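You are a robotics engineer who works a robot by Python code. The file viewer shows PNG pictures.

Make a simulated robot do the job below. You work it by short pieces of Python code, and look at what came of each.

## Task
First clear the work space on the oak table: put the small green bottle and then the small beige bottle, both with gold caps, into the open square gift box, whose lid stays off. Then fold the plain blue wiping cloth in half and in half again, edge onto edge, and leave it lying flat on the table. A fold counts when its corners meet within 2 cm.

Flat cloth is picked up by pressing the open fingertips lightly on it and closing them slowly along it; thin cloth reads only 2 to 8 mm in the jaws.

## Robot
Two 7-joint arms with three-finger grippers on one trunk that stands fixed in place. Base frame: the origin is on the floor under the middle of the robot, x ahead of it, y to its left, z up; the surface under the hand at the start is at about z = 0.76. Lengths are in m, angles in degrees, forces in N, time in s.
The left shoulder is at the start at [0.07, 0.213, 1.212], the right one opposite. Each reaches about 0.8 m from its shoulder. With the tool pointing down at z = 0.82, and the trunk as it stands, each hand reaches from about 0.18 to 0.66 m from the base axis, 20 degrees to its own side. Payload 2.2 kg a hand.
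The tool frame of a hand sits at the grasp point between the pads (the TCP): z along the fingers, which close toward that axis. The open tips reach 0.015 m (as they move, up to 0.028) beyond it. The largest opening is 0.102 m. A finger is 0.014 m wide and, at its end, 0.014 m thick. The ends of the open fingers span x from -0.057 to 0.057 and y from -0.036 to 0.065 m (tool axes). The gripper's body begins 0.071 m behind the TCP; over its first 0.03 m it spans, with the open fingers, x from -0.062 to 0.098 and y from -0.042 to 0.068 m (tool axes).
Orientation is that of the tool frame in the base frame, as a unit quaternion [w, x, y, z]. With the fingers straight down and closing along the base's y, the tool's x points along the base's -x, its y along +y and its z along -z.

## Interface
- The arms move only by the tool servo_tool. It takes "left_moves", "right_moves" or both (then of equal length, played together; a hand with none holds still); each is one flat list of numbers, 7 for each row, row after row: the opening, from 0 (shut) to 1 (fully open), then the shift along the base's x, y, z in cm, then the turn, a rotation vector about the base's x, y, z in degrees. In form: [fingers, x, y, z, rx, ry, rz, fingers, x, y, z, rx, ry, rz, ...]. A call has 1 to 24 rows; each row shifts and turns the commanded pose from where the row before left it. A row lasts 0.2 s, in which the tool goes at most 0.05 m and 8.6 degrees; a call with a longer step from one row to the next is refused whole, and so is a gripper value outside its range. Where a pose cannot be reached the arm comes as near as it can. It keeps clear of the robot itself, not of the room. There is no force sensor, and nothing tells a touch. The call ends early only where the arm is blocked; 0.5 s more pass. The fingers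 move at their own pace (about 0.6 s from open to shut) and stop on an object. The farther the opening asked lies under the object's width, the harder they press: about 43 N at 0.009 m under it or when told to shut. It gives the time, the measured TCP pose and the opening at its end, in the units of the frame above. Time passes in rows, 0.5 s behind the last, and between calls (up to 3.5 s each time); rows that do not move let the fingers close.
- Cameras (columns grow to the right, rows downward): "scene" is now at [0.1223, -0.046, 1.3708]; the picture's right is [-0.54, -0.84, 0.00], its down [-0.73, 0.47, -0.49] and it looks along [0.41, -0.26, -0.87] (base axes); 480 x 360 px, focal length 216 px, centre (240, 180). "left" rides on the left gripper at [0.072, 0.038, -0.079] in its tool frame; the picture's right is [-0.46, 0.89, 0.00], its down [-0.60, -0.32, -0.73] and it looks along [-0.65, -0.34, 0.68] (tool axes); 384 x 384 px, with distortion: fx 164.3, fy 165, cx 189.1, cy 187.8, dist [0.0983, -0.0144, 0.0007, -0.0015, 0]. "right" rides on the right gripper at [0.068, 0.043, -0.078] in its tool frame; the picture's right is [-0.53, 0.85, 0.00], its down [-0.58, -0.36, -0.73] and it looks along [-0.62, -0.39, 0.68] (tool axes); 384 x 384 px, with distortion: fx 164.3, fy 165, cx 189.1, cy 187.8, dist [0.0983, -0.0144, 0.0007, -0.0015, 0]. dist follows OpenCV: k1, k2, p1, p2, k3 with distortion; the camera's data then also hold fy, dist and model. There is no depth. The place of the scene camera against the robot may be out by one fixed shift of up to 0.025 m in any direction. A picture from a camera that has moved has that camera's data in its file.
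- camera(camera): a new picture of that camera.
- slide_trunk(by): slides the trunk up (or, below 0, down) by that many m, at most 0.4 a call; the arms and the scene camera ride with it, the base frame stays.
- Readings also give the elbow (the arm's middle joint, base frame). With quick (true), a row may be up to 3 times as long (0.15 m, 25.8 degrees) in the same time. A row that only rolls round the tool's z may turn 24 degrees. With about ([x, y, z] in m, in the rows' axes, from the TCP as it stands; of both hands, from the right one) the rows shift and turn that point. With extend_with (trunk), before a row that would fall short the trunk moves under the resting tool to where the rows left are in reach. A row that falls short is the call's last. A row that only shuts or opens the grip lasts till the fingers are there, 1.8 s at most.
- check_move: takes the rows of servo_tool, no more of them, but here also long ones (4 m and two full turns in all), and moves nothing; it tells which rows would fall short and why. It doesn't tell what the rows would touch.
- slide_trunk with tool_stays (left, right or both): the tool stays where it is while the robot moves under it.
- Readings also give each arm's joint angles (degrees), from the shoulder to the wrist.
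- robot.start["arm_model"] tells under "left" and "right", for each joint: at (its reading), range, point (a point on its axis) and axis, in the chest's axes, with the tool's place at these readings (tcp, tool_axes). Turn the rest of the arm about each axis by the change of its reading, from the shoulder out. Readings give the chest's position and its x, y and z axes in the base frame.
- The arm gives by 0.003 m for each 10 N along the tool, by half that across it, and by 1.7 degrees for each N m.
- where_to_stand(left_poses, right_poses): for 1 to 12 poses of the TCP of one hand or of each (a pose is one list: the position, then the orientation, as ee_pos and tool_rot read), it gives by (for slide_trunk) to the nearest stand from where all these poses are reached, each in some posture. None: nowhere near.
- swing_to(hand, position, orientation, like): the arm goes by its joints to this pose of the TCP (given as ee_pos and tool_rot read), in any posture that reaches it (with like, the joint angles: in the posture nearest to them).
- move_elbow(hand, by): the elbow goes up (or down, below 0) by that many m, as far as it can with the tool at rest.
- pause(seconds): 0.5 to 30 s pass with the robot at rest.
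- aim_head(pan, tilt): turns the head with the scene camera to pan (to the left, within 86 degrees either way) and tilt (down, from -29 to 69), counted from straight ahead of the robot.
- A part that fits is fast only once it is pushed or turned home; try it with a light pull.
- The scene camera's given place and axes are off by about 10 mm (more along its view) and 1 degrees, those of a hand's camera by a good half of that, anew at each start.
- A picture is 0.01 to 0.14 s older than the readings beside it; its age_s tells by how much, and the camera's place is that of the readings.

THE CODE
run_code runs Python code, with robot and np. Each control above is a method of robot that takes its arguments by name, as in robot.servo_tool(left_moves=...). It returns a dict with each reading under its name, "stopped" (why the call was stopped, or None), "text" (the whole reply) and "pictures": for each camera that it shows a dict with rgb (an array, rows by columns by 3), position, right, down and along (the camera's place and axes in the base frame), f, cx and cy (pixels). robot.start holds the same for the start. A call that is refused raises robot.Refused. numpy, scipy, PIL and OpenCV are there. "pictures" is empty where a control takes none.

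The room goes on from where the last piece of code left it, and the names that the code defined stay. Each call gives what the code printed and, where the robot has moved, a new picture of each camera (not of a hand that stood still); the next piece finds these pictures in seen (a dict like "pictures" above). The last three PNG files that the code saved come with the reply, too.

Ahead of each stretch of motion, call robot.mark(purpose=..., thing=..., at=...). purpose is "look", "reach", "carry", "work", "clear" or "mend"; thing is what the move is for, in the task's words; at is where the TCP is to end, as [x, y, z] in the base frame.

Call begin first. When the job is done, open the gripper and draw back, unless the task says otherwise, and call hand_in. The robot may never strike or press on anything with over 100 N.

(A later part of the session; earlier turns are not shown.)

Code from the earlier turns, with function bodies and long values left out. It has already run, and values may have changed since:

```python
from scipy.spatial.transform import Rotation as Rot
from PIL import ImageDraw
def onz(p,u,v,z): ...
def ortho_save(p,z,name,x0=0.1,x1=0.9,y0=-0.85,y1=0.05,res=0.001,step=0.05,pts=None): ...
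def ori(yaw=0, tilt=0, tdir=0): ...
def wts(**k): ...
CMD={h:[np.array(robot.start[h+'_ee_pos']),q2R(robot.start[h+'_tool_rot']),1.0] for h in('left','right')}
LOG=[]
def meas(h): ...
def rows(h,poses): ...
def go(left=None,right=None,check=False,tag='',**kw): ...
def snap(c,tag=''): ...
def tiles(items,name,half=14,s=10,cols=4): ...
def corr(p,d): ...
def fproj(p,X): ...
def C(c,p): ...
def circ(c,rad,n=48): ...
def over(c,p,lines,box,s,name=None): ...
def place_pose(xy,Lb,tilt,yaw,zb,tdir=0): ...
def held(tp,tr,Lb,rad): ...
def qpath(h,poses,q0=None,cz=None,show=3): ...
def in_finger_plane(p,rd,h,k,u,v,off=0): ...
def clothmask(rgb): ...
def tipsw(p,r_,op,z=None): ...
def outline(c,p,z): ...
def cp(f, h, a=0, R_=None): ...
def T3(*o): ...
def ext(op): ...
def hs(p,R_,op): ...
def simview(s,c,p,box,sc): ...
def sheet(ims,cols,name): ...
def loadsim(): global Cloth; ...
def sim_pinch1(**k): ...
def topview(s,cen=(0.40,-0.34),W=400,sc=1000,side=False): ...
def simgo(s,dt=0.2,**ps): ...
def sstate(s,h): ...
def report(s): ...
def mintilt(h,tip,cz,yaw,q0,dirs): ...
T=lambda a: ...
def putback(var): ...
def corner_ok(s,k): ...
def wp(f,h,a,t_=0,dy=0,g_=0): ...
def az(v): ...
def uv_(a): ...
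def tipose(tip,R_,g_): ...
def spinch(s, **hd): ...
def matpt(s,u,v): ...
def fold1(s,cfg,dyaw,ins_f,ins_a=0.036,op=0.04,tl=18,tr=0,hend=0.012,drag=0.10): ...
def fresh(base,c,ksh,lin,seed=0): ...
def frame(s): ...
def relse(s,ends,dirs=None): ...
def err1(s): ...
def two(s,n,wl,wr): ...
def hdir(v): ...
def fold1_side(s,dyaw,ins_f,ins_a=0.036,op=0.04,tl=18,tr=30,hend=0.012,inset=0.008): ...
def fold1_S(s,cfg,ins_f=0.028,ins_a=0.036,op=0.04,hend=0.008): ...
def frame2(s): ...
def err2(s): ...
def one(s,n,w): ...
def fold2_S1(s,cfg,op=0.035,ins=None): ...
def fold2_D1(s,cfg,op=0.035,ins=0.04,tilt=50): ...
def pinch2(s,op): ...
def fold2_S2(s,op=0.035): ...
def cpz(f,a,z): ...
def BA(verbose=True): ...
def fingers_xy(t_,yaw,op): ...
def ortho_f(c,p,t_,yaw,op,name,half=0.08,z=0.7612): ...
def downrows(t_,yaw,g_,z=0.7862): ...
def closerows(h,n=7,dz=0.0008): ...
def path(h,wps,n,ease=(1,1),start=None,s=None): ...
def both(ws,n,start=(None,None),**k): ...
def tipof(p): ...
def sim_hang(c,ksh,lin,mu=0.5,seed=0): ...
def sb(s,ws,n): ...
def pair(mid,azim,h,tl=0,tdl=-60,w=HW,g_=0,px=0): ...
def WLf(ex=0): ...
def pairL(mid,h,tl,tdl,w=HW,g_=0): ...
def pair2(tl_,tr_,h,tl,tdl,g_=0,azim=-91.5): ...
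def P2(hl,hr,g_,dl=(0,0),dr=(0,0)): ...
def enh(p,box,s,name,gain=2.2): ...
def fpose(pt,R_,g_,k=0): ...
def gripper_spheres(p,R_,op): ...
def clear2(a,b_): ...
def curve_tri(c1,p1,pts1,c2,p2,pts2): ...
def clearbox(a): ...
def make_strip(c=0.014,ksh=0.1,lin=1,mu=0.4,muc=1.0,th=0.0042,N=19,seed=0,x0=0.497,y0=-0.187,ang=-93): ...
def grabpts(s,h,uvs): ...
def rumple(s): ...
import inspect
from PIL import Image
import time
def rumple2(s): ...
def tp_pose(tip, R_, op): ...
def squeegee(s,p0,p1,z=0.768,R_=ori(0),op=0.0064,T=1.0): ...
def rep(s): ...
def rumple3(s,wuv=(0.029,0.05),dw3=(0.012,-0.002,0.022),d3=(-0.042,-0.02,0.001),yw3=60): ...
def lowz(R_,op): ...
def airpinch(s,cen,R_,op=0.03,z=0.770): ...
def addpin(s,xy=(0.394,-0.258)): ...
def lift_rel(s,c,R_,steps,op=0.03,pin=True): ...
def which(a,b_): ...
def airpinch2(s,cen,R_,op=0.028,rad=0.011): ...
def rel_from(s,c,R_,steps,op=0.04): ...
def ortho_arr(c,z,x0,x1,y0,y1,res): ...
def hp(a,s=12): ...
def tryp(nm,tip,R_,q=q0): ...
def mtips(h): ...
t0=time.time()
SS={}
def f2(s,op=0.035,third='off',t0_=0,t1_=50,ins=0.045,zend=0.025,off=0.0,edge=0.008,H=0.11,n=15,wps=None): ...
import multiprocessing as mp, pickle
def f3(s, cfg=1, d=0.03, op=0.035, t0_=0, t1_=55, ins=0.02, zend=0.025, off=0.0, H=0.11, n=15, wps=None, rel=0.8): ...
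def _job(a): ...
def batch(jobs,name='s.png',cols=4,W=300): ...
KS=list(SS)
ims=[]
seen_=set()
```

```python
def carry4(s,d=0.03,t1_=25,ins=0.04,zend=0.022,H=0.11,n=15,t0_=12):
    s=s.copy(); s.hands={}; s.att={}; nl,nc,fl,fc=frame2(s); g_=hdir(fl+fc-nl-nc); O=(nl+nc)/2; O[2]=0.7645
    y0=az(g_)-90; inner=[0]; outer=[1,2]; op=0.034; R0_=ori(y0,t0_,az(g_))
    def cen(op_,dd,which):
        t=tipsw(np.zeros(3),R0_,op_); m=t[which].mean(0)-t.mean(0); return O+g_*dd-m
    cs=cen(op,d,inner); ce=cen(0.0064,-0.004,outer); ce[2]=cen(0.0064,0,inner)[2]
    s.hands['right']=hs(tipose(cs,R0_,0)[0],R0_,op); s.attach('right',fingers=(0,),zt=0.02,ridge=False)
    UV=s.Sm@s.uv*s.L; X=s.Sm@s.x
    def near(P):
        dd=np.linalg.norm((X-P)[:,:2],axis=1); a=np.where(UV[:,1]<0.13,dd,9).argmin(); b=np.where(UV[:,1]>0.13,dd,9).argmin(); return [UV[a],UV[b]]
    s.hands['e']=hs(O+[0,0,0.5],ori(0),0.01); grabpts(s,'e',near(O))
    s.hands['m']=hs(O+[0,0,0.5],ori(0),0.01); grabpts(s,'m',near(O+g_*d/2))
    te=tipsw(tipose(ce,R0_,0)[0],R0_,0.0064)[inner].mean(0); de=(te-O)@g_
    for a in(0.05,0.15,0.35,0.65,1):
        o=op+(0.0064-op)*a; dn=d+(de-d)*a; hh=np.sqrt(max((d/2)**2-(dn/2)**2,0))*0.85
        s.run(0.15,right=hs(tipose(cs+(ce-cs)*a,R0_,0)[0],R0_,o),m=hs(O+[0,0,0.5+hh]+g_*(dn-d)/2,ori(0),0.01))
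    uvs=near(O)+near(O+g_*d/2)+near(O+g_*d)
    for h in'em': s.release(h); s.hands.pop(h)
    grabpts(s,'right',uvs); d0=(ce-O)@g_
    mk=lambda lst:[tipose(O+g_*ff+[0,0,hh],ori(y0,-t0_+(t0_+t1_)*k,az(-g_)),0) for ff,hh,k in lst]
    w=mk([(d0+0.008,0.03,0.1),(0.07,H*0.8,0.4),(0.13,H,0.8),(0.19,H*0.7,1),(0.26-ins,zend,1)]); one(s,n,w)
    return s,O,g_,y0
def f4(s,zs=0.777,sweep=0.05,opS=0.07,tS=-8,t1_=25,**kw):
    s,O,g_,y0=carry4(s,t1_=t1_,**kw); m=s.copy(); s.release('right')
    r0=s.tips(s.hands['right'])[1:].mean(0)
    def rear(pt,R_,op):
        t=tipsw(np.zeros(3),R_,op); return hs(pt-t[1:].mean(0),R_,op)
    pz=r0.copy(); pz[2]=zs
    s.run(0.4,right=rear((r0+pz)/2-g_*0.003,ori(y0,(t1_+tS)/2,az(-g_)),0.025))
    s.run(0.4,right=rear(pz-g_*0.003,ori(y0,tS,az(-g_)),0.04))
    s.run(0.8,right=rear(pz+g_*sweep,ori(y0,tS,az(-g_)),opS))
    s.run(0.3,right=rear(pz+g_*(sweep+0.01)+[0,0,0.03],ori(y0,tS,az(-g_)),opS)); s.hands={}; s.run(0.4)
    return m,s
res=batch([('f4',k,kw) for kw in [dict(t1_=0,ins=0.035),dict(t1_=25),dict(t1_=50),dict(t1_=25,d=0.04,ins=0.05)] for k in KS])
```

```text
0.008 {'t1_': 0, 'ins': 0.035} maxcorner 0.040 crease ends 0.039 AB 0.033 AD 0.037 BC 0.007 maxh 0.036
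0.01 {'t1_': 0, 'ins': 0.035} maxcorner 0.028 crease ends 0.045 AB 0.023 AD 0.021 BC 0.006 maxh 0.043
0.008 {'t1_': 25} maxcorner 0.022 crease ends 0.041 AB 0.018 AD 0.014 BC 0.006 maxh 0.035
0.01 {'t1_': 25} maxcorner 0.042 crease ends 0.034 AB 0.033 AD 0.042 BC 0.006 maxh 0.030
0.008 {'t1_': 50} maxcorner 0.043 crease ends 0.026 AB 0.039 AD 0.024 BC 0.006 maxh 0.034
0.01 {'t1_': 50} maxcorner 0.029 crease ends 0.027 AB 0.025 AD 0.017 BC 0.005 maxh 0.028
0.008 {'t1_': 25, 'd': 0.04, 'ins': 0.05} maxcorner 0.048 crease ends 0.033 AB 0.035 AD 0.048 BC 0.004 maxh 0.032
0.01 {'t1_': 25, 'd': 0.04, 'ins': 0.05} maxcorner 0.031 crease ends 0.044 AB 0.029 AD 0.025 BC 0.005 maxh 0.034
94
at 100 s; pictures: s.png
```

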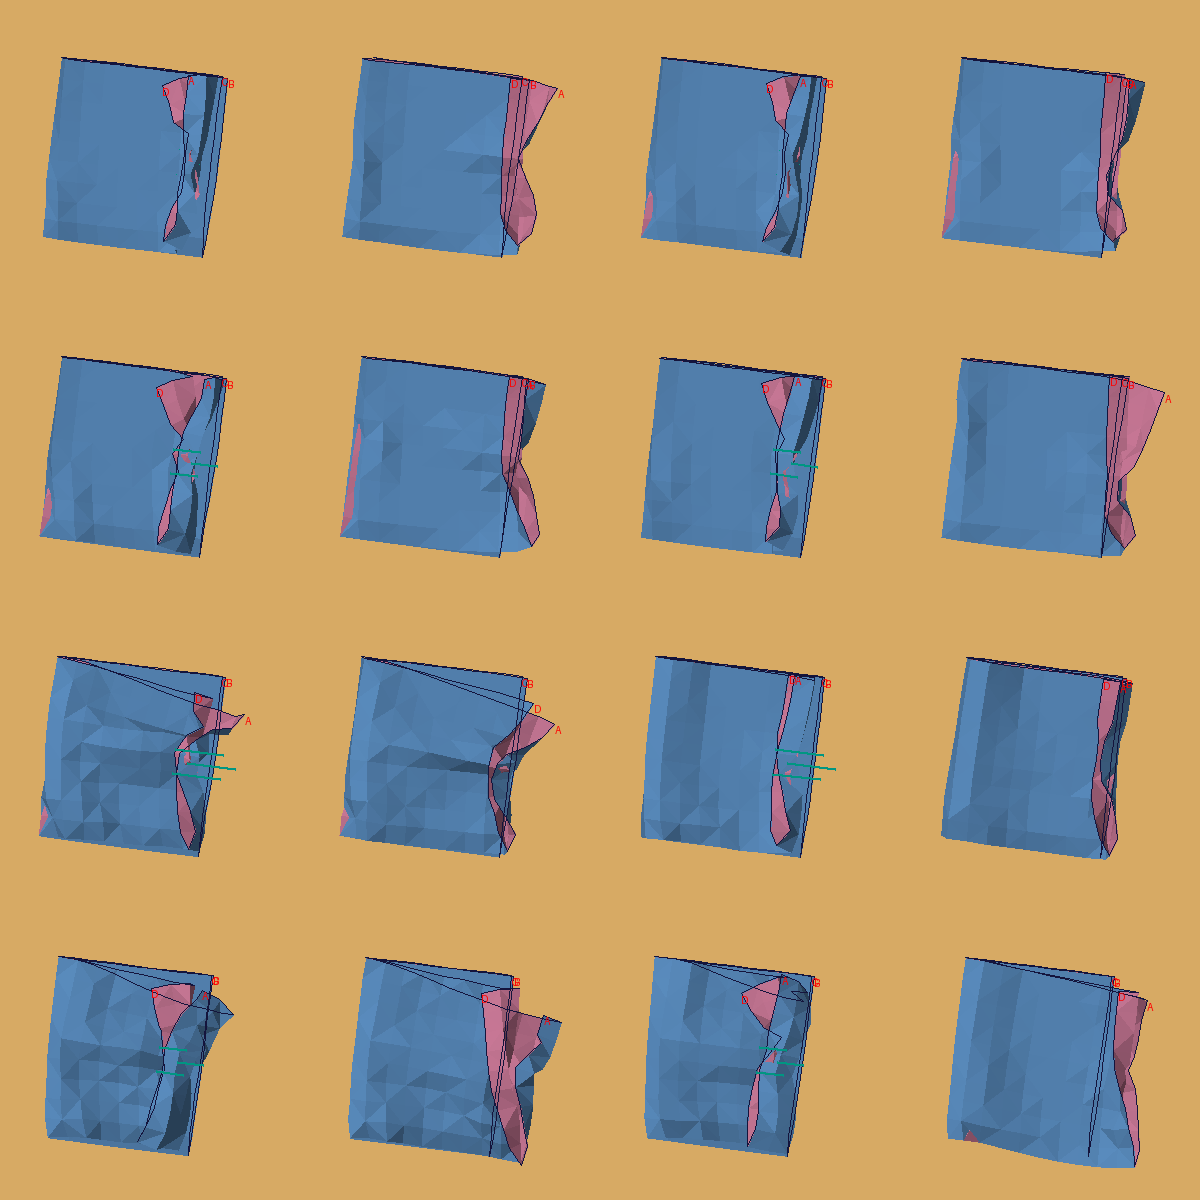

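```python
srcs=inspect.getsource(carry4).replace("w=mk([(d0+0.008,0.03,0.1),(0.07,H*0.8,0.4),(0.13,H,0.8),(0.19,H*0.7,1),(0.26-ins,zend,1)])","w=mk([(d0+0.01,0.025,0.1),(0.06,H*0.85,0.45),(0.11,H,0.8),(0.17,H*0.68,1),(0.26-ins,zend,1)])")
exec(srcs)
t0=time.time()
k=(0.009,0.05,1,0.9,25); s=make_strip(c=k[0],ksh=k[1],lin=k[2],muc=k[3],mu=0.5,x0=0.503,y0=-0.18,ang=-97,N=25); s.damp=8; SS[k]=s; K25=k; print(time.time()-t0)
res=batch([('f4',k,kw) for kw in [dict(t1_=25,H=0.07),dict(t1_=50,H=0.07)] for k in (KS[0],K25)][::1][:2]+[('f4',K25,dict(t1_=50,H=0.07)),('f4',KS[0],dict(t1_=50,H=0.07))])
```

```text
2.072798490524292
0.008 {'t1_': 25, 'H': 0.07} maxcorner 0.035 crease ends 0.029 AB 0.013 AD 0.035 BC 0.009 maxh 0.029
0.009 {'t1_': 25, 'H': 0.07} maxcorner 0.016 crease ends 0.019 AB 0.011 AD 0.016 BC 0.005 maxh 0.023
0.009 {'t1_': 50, 'H': 0.07} maxcorner 0.016 crease ends 0.020 AB 0.004 AD 0.016 BC 0.006 maxh 0.019
0.008 {'t1_': 50, 'H': 0.07} maxcorner 0.036 crease ends 0.029 AB 0.024 AD 0.028 BC 0.010 maxh 0.029
59
at 100 s; pictures: s.png
```

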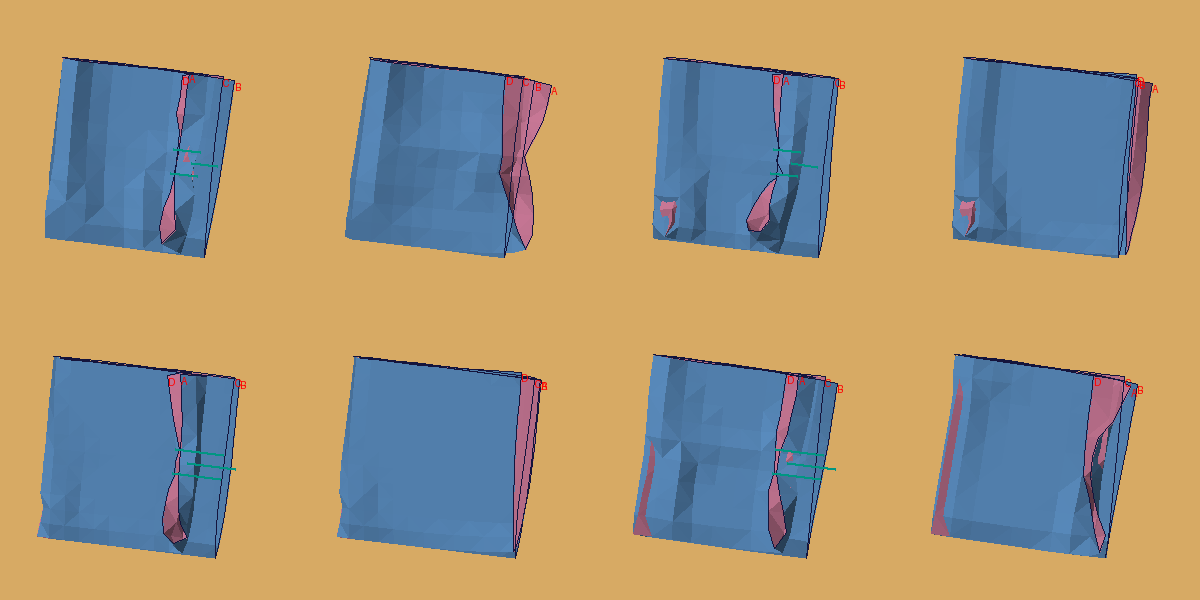

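```python
gS=uv_(-97); O2=np.array([0.442,-0.172,0.0])
RS=ori(-67,7,-97); gP=0.38
hovS=fpose(O2+gS*0.03+[0,0,0.80],RS,gP,2)
pr0=CMD['right']; pl0=CMD['left']
wl=[(pl0[0]+[-0.001,0.002,0.025],pl0[1],0.45),(np.array([0.465,-0.11,0.89]),ori(10,20,-85),0.5),(np.array([0.40,0.12,0.94]),ori(10,5,-85),0.6)]
wr=[(pr0[0]+[0,0.001,0.02],pr0[1],0.45),(np.array([0.437,-0.33,0.85]),ori(-67,15,83),0.42),hovS]
pL=path('left',wl,12); pR=path('right',wr,13)
pL+=[pL[-1]]
print([round(clear2(a,b),3) for a,b in zip(pL,pR)],min(clearbox(a) for a in pL),min(clearbox(a) for a in pR))
r=go(left=pL,right=pR,check=True)
if 'every row is in reach' in r['text'] and min(clear2(a,b) for a,b in zip(pL,pR))>0.05:
    robot.mark(purpose='reach',thing='blue wiping cloth',at=pR[-1][0].tolist())
    go(left=pL,right=pR)
    ps=snap('scene'); pr=snap('right')
    ortho_save(C('right',pr),0.765,'r.png',0.32,0.56,-0.36,-0.12,0.00027,0.02); ortho_save(C('scene',ps),0.765,'s.png',0.32,0.56,-0.50,-0.14,0.0004,0.02)
```

```text
[np.float64(0.124), np.float64(0.124), np.float64(0.125), np.float64(0.125), np.float64(0.123), np.float64(0.126), np.float64(0.132), np.float64(0.141), np.float64(0.152), np.float64(0.164), np.float64(0.163), np.float64(0.159), np.float64(0.15)] 0.04917478746852362 0.09424846278103324
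left_moves 13 max step 4.52 2.39
right_moves 13 max step 2.84 3.26
every row is in reach
left pos [0.401  0.1195 0.938 ] err mm [ 1.  -0.5 -2. ] rot err [-0.2 -0.   0.1] open 0.0587 q [96.0, 44.0, -89.3, 120.1, -83.0, 86.9, -93.6]
right pos [ 0.4387 -0.1728  0.8258] err mm [-3.2  0.3  1.1] rot err [ 0.1  0.1 -0. ] open 0.0367 q [80.5, 41.6, -92.5, 108.4, -101.3, 90.6, -45.5]
stopped None t 103.4 chest [-0.0006, 0.0006, 1.1136]
at 103 s; pictures: scene, right, left, r.png, s.png
```

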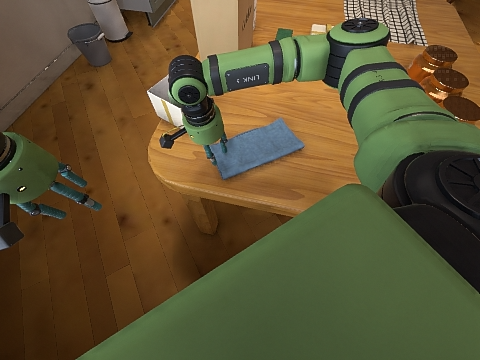

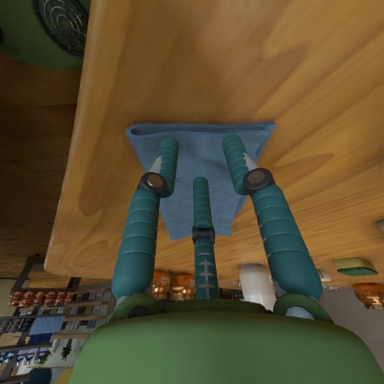

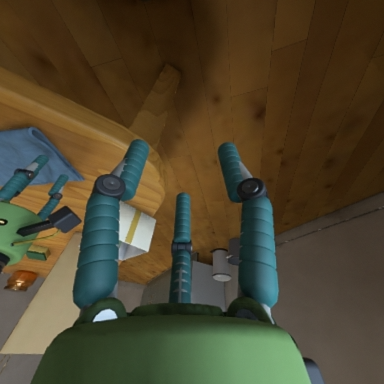

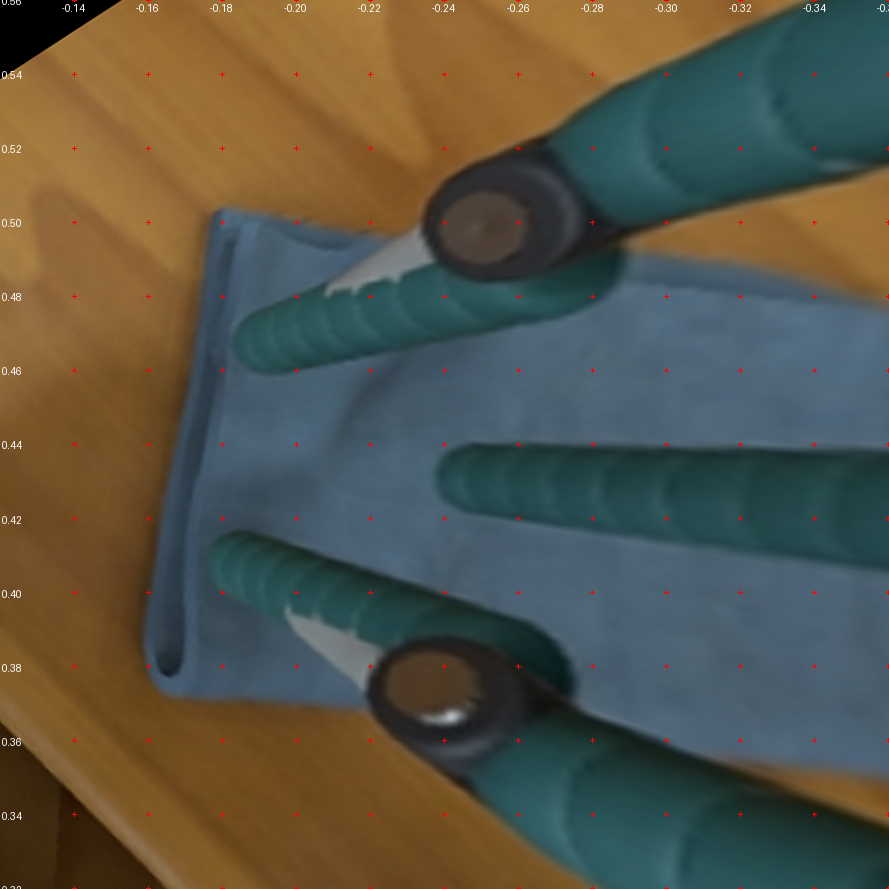

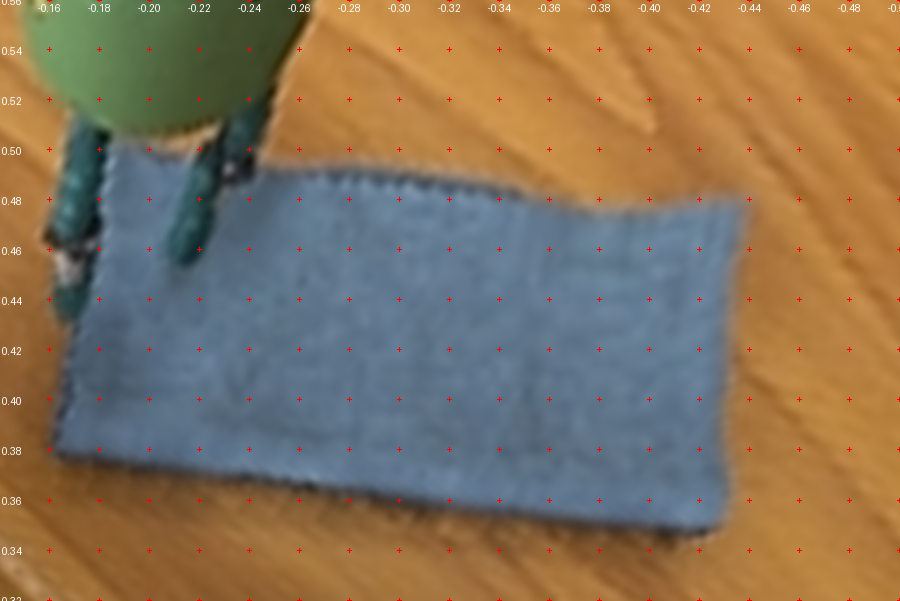

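```python
enh(pr,(115,108,290,165),6,'r.png'); enh(pr,(150,190,260,255),9,'l.png'); enh(ps,(205,110,320,190),8,'s.png')
print(mtips('right').round(4))
```

```text
[[ 0.4616 -0.1663  0.7964]
 [ 0.418  -0.1609  0.7965]
 [ 0.4352 -0.2011  0.801 ]]
at 103 s; pictures: r.png, l.png, s.png
```

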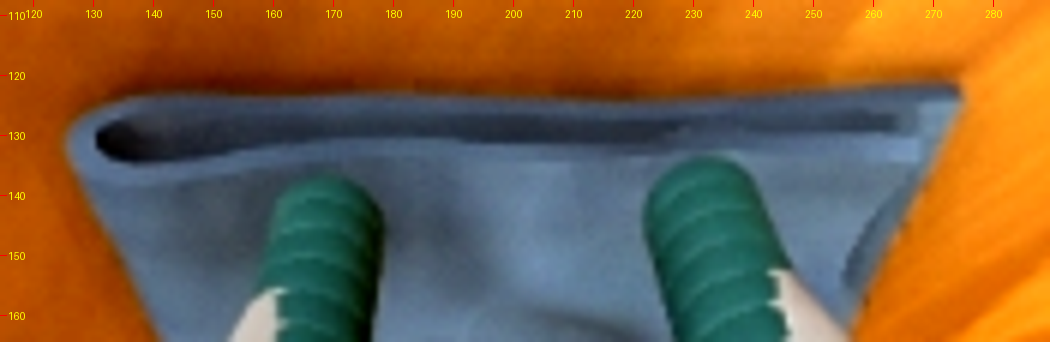

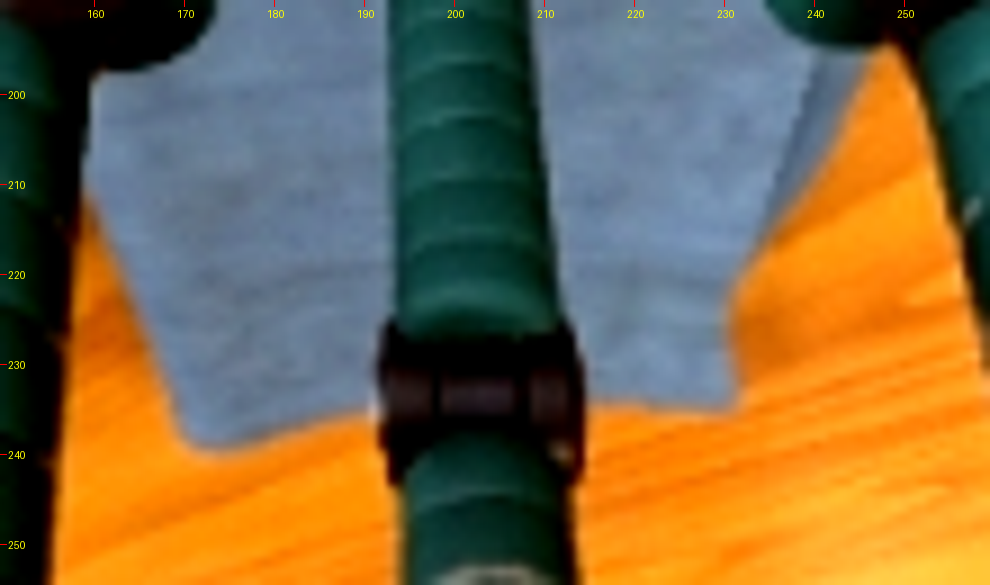

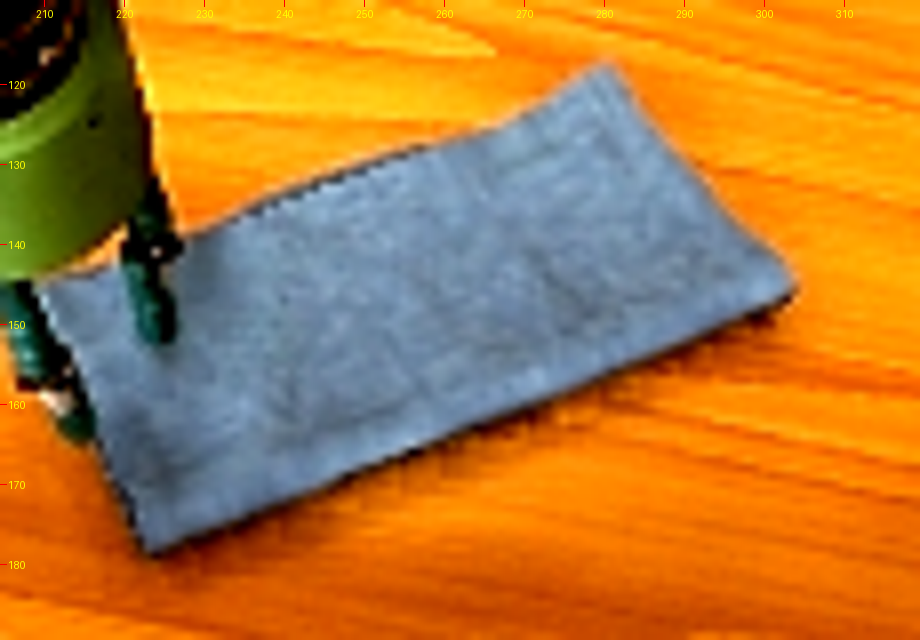

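```python
cr=C('right',pr); cs_=C('scene',ps)
for nm,u,v,z in[('bot edge',200,126.5,0.7625),('bot edge L',165,125.5,0.7625),('bot edge R',235,126.5,0.7625),('top edge',200,133.5,0.768),('D',274.5,124,0.7625),('A',267.5,133.5,0.768),('E',125.5,131,0.767),('B',231.5,235,0.768),('F',171,239.5,0.775)]: print(nm,onz(cr,u,v,z).round(4))
for nm,u,v,z in[('B',280.5,117,0.768),('F',304,145,0.768),('D',209.5,146,0.7625),('E',222.5,178,0.765),('far mid',290,132,0.768)]: print('scene',nm,onz(cs_,u,v,z).round(4))
print(T3(('right',pr,231.5,235),('scene',ps,280.5,117)))
```

```text
bot edge [ 0.44   -0.1719  0.7625]
bot edge L [ 0.4091 -0.1657  0.7625]
bot edge R [ 0.471  -0.1776  0.7625]
top edge [ 0.4394 -0.1751  0.768 ]
D [ 0.5046 -0.1818  0.7625]
A [ 0.4986 -0.1863  0.768 ]
E [ 0.3743 -0.1628  0.767 ]
B [ 0.4754 -0.4341  0.768 ]
F [ 0.3483 -0.4201  0.775 ]
scene B [ 0.4783 -0.4358  0.768 ]
scene F [ 0.3496 -0.4262  0.768 ]
scene D [ 0.5015 -0.1854  0.7625]
scene E [ 0.383  -0.1627  0.765 ]
scene far mid [ 0.4119 -0.4223  0.768 ]
(array([ 0.4763, -0.4345,  0.7687]), [0.0012, 0.0012])
at 103 s; pictures: none, as the robot has not moved
```

```python
gS=uv_(-97.5); O2=np.array([0.4395,-0.1735,0.0]); bias=np.array([0.003,-0.0003,-0.001])
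pin_=O2+gS*0.031+[0,0,0.7628]+bias
def ipose(pt,tilt,g_geo,g_cmd):
    p=fpose(pt,ori(-67.5,tilt,-97.5),max(g_geo,0.055),2); return (p[0],p[1],g_cmd)
pR=path('right',[ipose(pin_,7,0.38,0.38)],4)
gs=[0.38,0.325,0.27,0.215,0.16,0.105,0.055,0.055]; tl=[7,7.5,8.5,9.5,11,13,15,15]
gc=[0.38,0.38,0.325,0.27,0.215,0.16,0.105,0.0]
for g1,t1,g2 in list(zip(gs,tl,gc))[1:]: pR.append(ipose(pin_,t1,g1,g2))
pR.append(ipose(pin_+[0,0,0.0005],15,0.055,0.0))
for p in pR[3:]: print(tipsw(p[0]-bias,p[1],max(p[2]*0.102-0.002,0.004))[[0,2]].round(4).tolist(),p[2])
r=go(right=pR,check=True)
if 'every row is in reach' in r['text']:
    robot.mark(purpose='reach',thing='blue wiping cloth',at=pR[-1][0].tolist())
    go(right=pR); print(mtips('right').round(4))
    ps=snap('scene'); pr=snap('right'); pl=snap('left')
    enh(pr,(100,110,300,240),5,'r.png'); enh(ps,(195,110,320,190),8,'s.png'); enh(pl,(0,110,110,210),9,'l.png')
```

```text
[[0.4622, -0.1694, 0.7581], [0.4355, -0.204, 0.7628]] 0.38
[[0.4618, -0.1722, 0.7582], [0.4351, -0.2067, 0.7631]] 0.38
[[0.4589, -0.1761, 0.7582], [0.4351, -0.2067, 0.7632]] 0.325
[[0.4559, -0.18, 0.7583], [0.4351, -0.2067, 0.7632]] 0.27
[[0.453, -0.1839, 0.7584], [0.4351, -0.2067, 0.7633]] 0.215
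[[0.45, -0.1878, 0.7586], [0.4351, -0.2067, 0.7634]] 0.16
[[0.4471, -0.1914, 0.759], [0.4352, -0.2064, 0.7634]] 0.105
[[0.4449, -0.1923, 0.7593], [0.4355, -0.2042, 0.7628]] 0.0
[[0.4449, -0.1923, 0.7598], [0.4355, -0.2042, 0.7633]] 0.0
right_moves 12 max step 1.28 2.0
every row is in reach
right pos [ 0.4396 -0.1884  0.7907] err mm [-0.9  0.3  3.7] rot err [ 0.1 -0.3  0.2] open 0.0068 q [78.1, 37.7, -97.0, 104.1, -106.7, 93.0, -44.2]
stopped None t 106.6 chest [-0.0014, 0.0005, 1.1143]
[[ 0.4484 -0.1917  0.7624]
 [ 0.4305 -0.1894  0.7623]
 [ 0.4375 -0.2055  0.7663]]
at 107 s; pictures: scene, right, r.png, s.png, l.png
```

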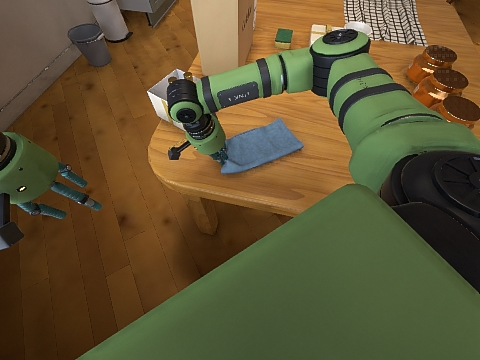

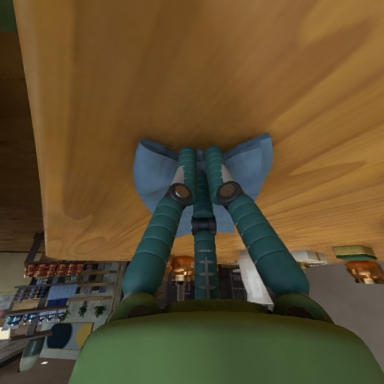

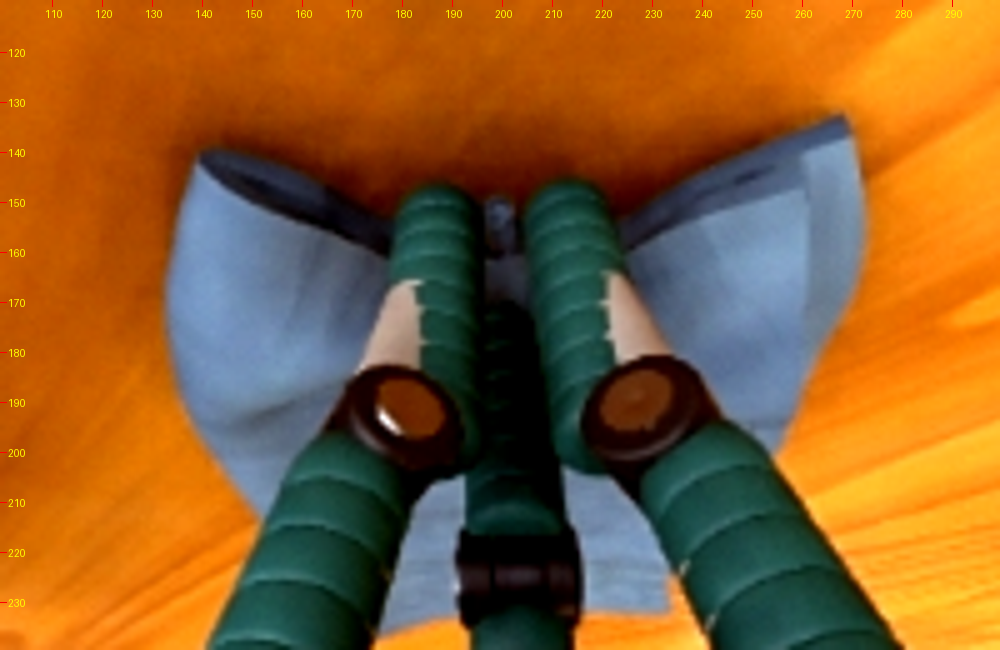

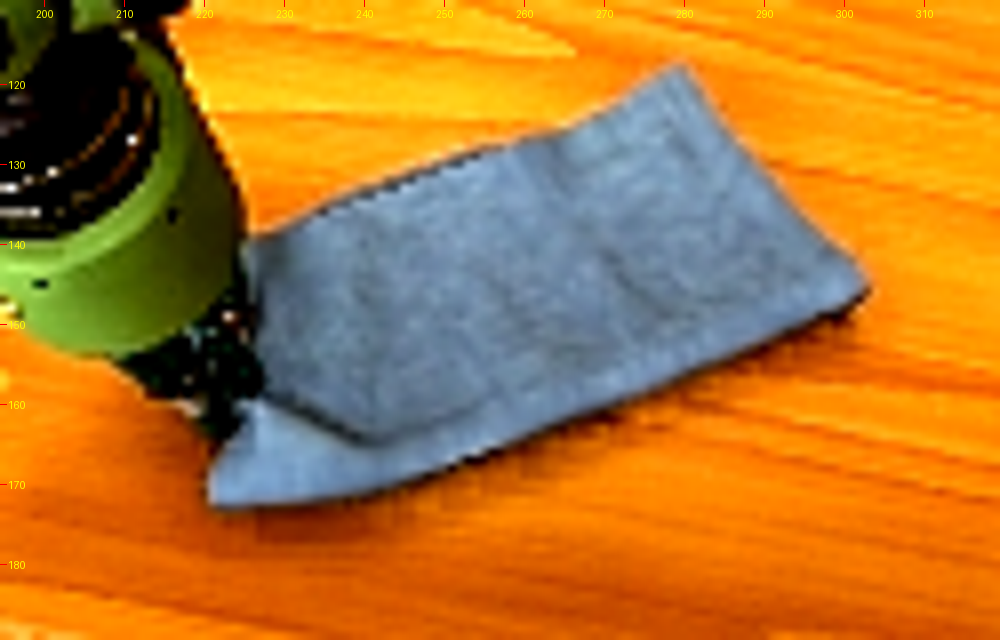

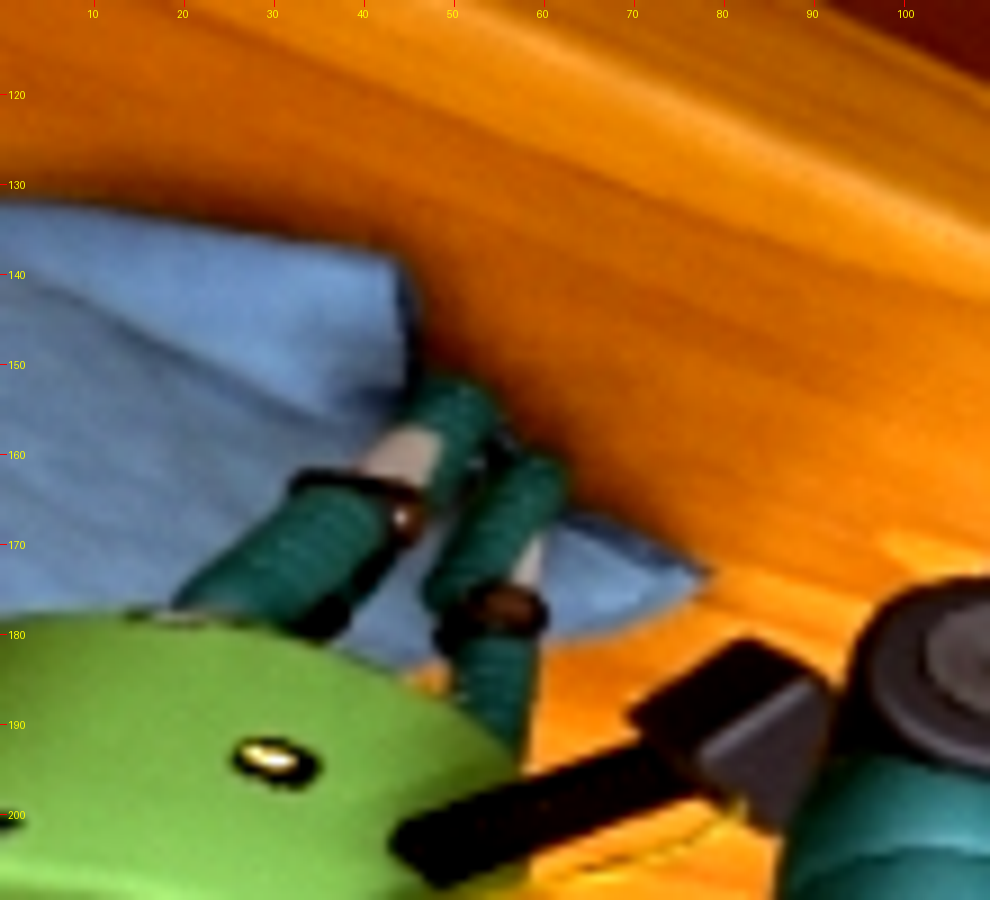

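```python
gD=uv_(-96); O3=np.array([0.4405,-0.1735,0.7645]); biasC=np.array([0.002,0,-0.001])
def fw(ff,hh,tilt,g=0.0): return tipose(O3+gD*ff+[0,0,hh]+biasC,ori(-67,tilt,84),g)
w1_=[fw(0.032,0.025,-8),fw(0.06,0.058,12),fw(0.11,0.07,32)]
w2_=[fw(0.17,0.048,40),fw(0.215,0.024,40)]
pR=path('right',w1_,10,ease=(1,1))
r=go(right=pR+path('right',w2_,7,start=list(pR[-1])),check=True)
if 'every row is in reach' in r['text']:
    robot.mark(purpose='work',thing='blue wiping cloth',at=w2_[-1][0].tolist())
    go(right=pR); print(mtips('right').round(4))
    ps=snap('scene'); pr=snap('right'); pl=snap('left')
    enh(pr,(80,60,320,260),4,'r.png'); enh(ps,(195,100,320,190),8,'s.png'); enh(pl,(0,90,110,210),8,'l.png')
```

```text
right_moves 17 max step 2.37 5.88
every row is in reach
right pos [ 0.4286 -0.2983  0.8581] err mm [-0.9 -0.6  0.9] rot err [-0.1 -0.3  0. ] open 0.0056 q [69.4, 78.1, -80.1, 103.4, -66.9, 65.8, -96.4]
stopped None t 109.2 chest [-0.0006, -0.0006, 1.1129]
[[ 0.4392 -0.2805  0.8369]
 [ 0.4223 -0.2784  0.837 ]
 [ 0.4292 -0.2918  0.8292]]
at 109 s; pictures: scene, right, r.png, s.png, l.png
```

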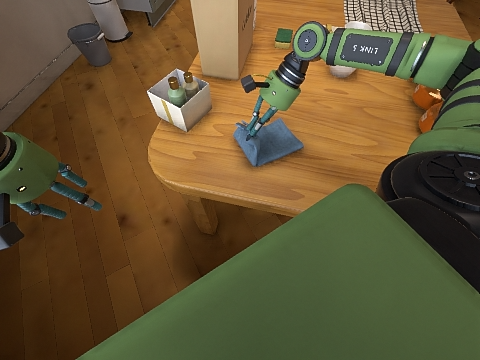

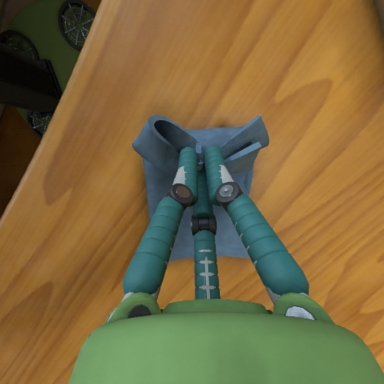

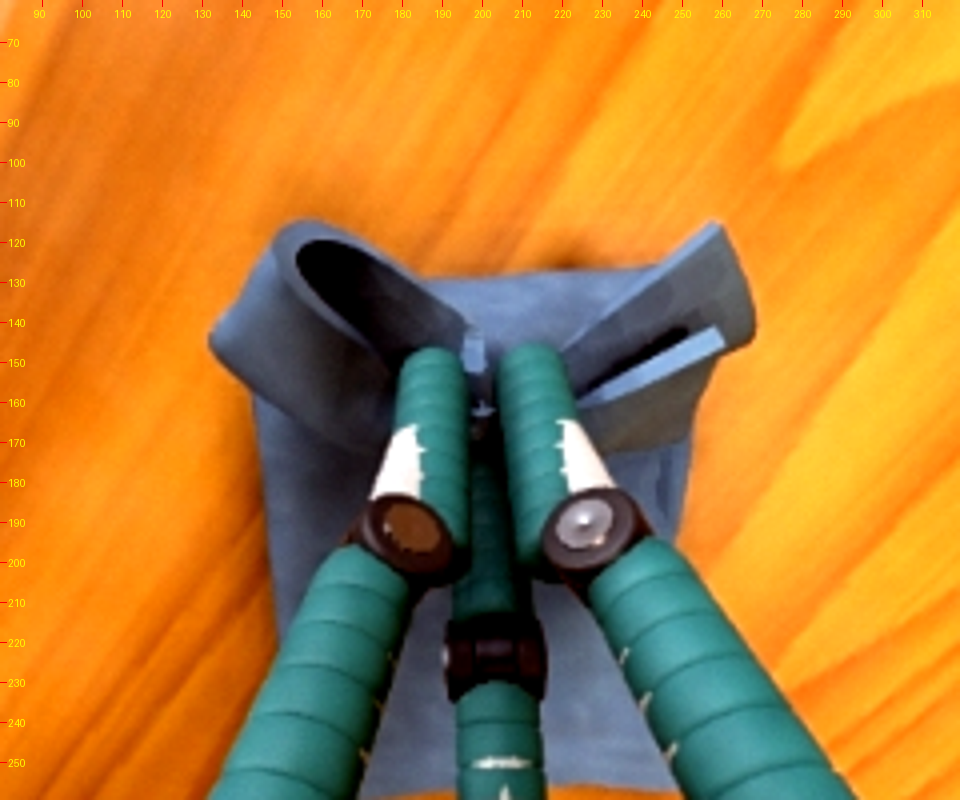

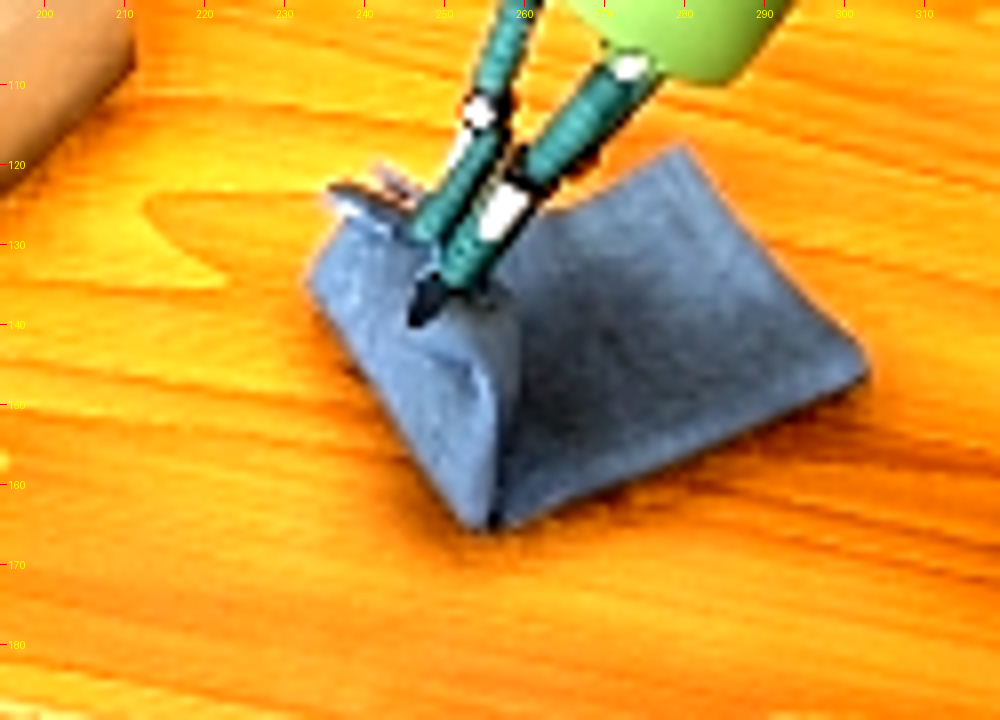

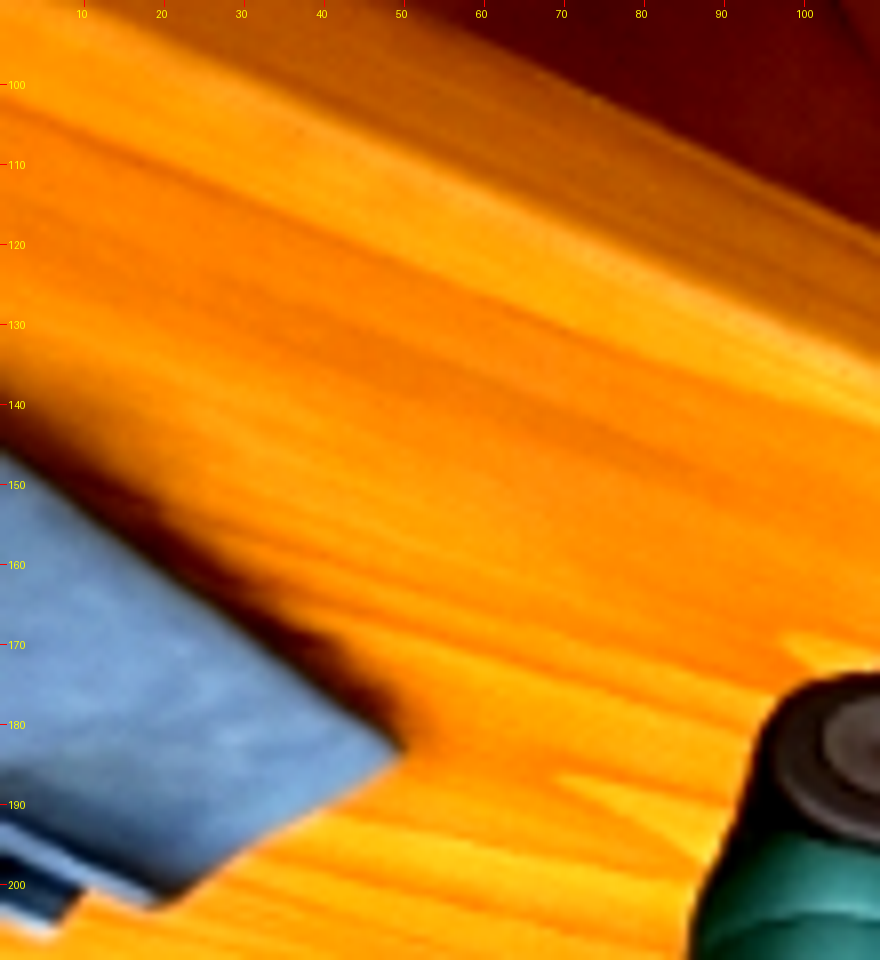

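```python
w2_=[fw(0.17,0.047,46),fw(0.219,0.024,55)]
pR=path('right',w2_,7)
qs_=qpath('right',pR,show=6)
r=go(right=pR,check=True)
if 'every row is in reach' in r['text']:
    robot.mark(purpose='work',thing='blue wiping cloth',at=w2_[-1][0].tolist())
    go(right=pR); print(mtips('right').round(4))
    ps=snap('scene'); pr=snap('right')
    enh(pr,(80,40,320,260),4,'r.png'); enh(ps,(225,100,330,180),9,'s.png'); ortho_save(C('right',pr),0.772,'l.png',0.32,0.54,-0.48,-0.26,0.00025,0.02)
```

```text
0 [ 0.429 -0.305  0.855] [  68.   78.  -80.  101.  -64.   66. -100.] 0.0 0.0 elbow [ 0.15 -0.5   1.18]
6 [ 0.417 -0.414  0.804] [  54.   73.  -80.   59.  -31.   82. -146.] 0.0 0.0 elbow [ 0.17 -0.49  1.15]
right_moves 7 max step 2.71 4.82
every row is in reach
right pos [ 0.4159 -0.4145  0.8041] err mm [-1.3 -0.4  0.5] rot err [-0.3 -0.1  0.2] open 0.0056 q [53.1, 73.4, -79.1, 60.1, -31.8, 82.0, -146.0]
stopped None t 111.2 chest [-0.0006, -0.0005, 1.1129]
[[ 0.427  -0.3899  0.7918]
 [ 0.4102 -0.388   0.792 ]
 [ 0.4175 -0.3974  0.7799]]
at 111 s; pictures: scene, right, r.png, s.png, l.png
```

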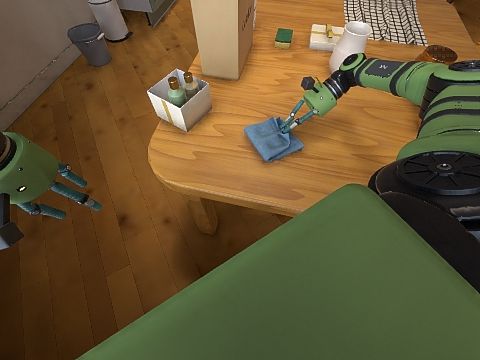

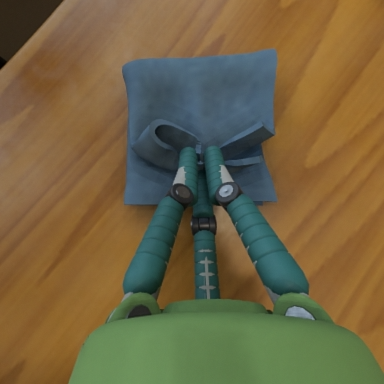

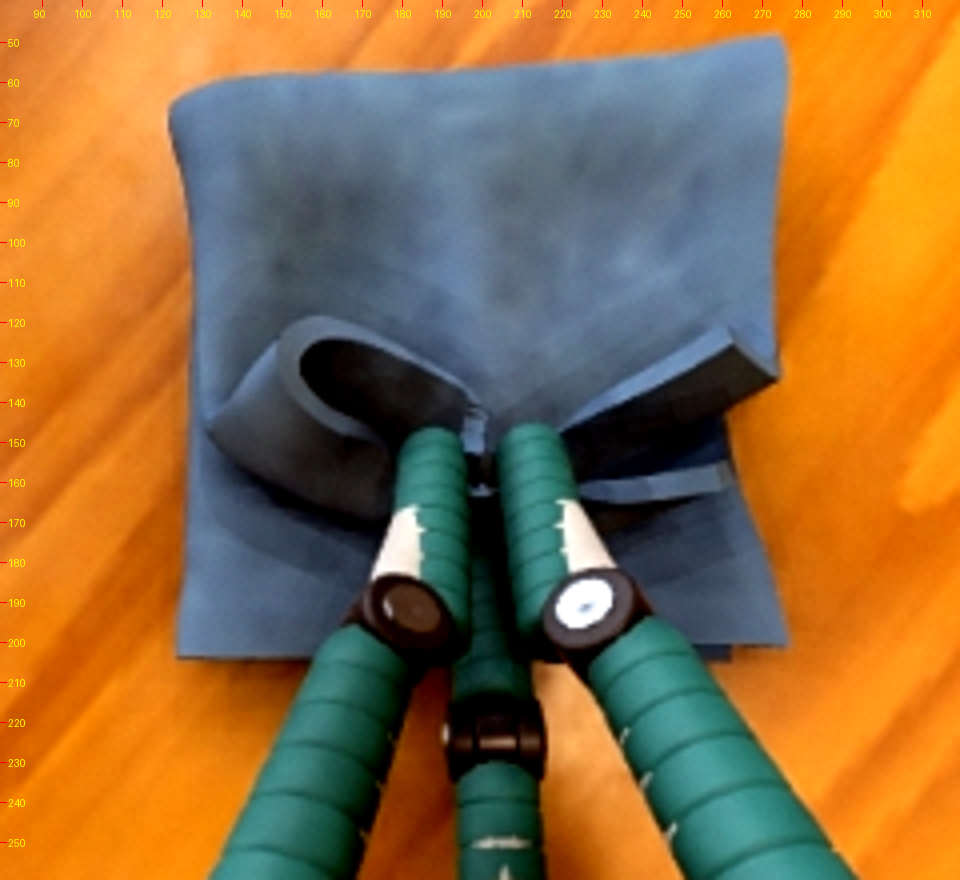

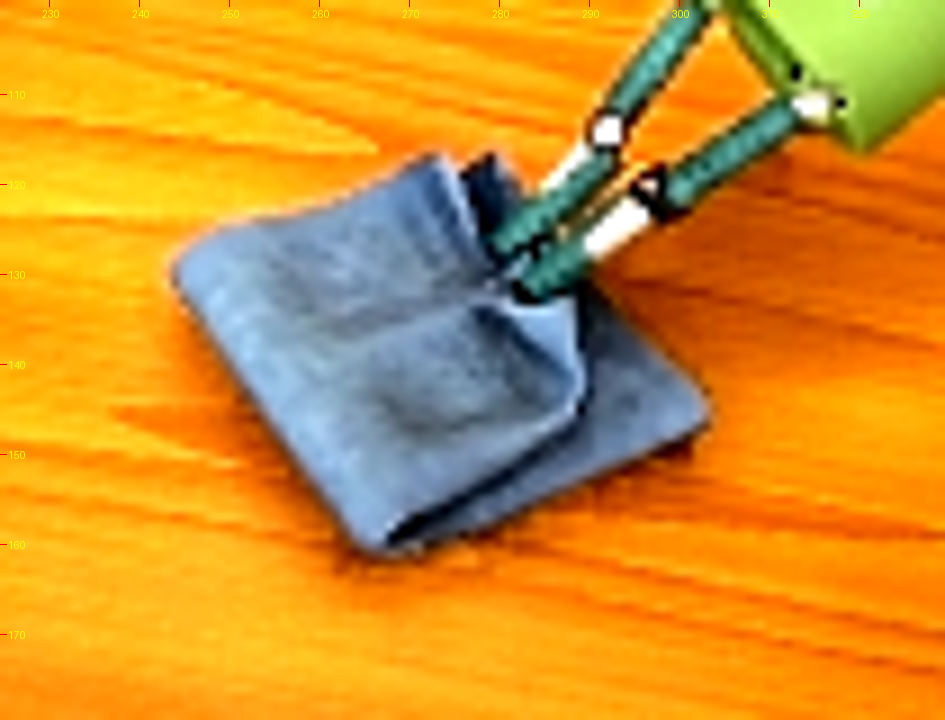

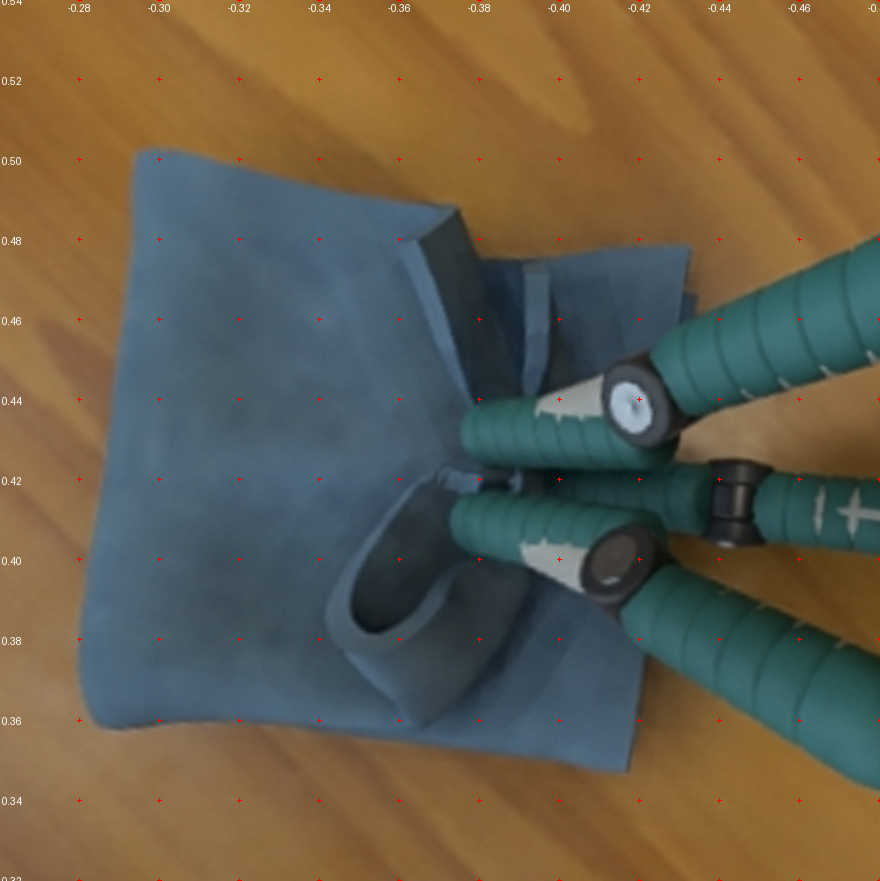

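```python
cr=C('right',pr); cs_=C('scene',ps); print(cr['position'])
print('D',T3(('right',pr,261,123),('scene',ps,273.5,116.5)))
print('A',T3(('right',pr,261.5,158),('scene',ps,279.5,116.5)))
print('E',T3(('right',pr,151,123),('scene',ps,287,134)))
print('fold loose',T3(('right',pr,275,49),('scene',ps,243.7,128.5)))
print('fold crease',T3(('right',pr,122,66),('scene',ps,264.5,160.5)))
for nm,u,v,z in[('B',276.5,201,0.768),('C',262,204,0.7625),('F',123.5,203.5,0.772),('Dbase',273.5,134,0.782),('fold mid',200,56,0.776),('fold mid',200,56,0.782)]: print(nm,onz(cr,u,v,z).round(4))
for nm,u,v,z in[('fold mid',254,144,0.768),('fold mid',254,144,0.775)]: print(nm,onz(cs_,u,v,z).round(4))
```

```text
[ 0.4111 -0.4324  0.9179]
D (array([ 0.4577, -0.3835,  0.8163]), [0.0006, 0.0006])
A (array([ 0.4555, -0.4042,  0.8087]), [0.0023, 0.0023])
E (array([ 0.386 , -0.3738,  0.8168]), [0.0038, 0.0038])
fold loose (array([ 0.4955, -0.3028,  0.7788]), [0.0022, 0.0022])
fold crease (array([ 0.3615, -0.2892,  0.7776]), [0.0011, 0.0011])
B [ 0.4801 -0.4324  0.768 ]
C [ 0.4699 -0.4334  0.7625]
F [ 0.3469 -0.4163  0.772 ]
Dbase [ 0.4823 -0.3778  0.782 ]
fold mid [ 0.4336 -0.2908  0.776 ]
fold mid [ 0.4326 -0.2968  0.782 ]
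fold mid [ 0.4328 -0.301   0.768 ]
fold mid [ 0.4285 -0.2976  0.775 ]
at 111 s; pictures: none, as the robot has not moved
```

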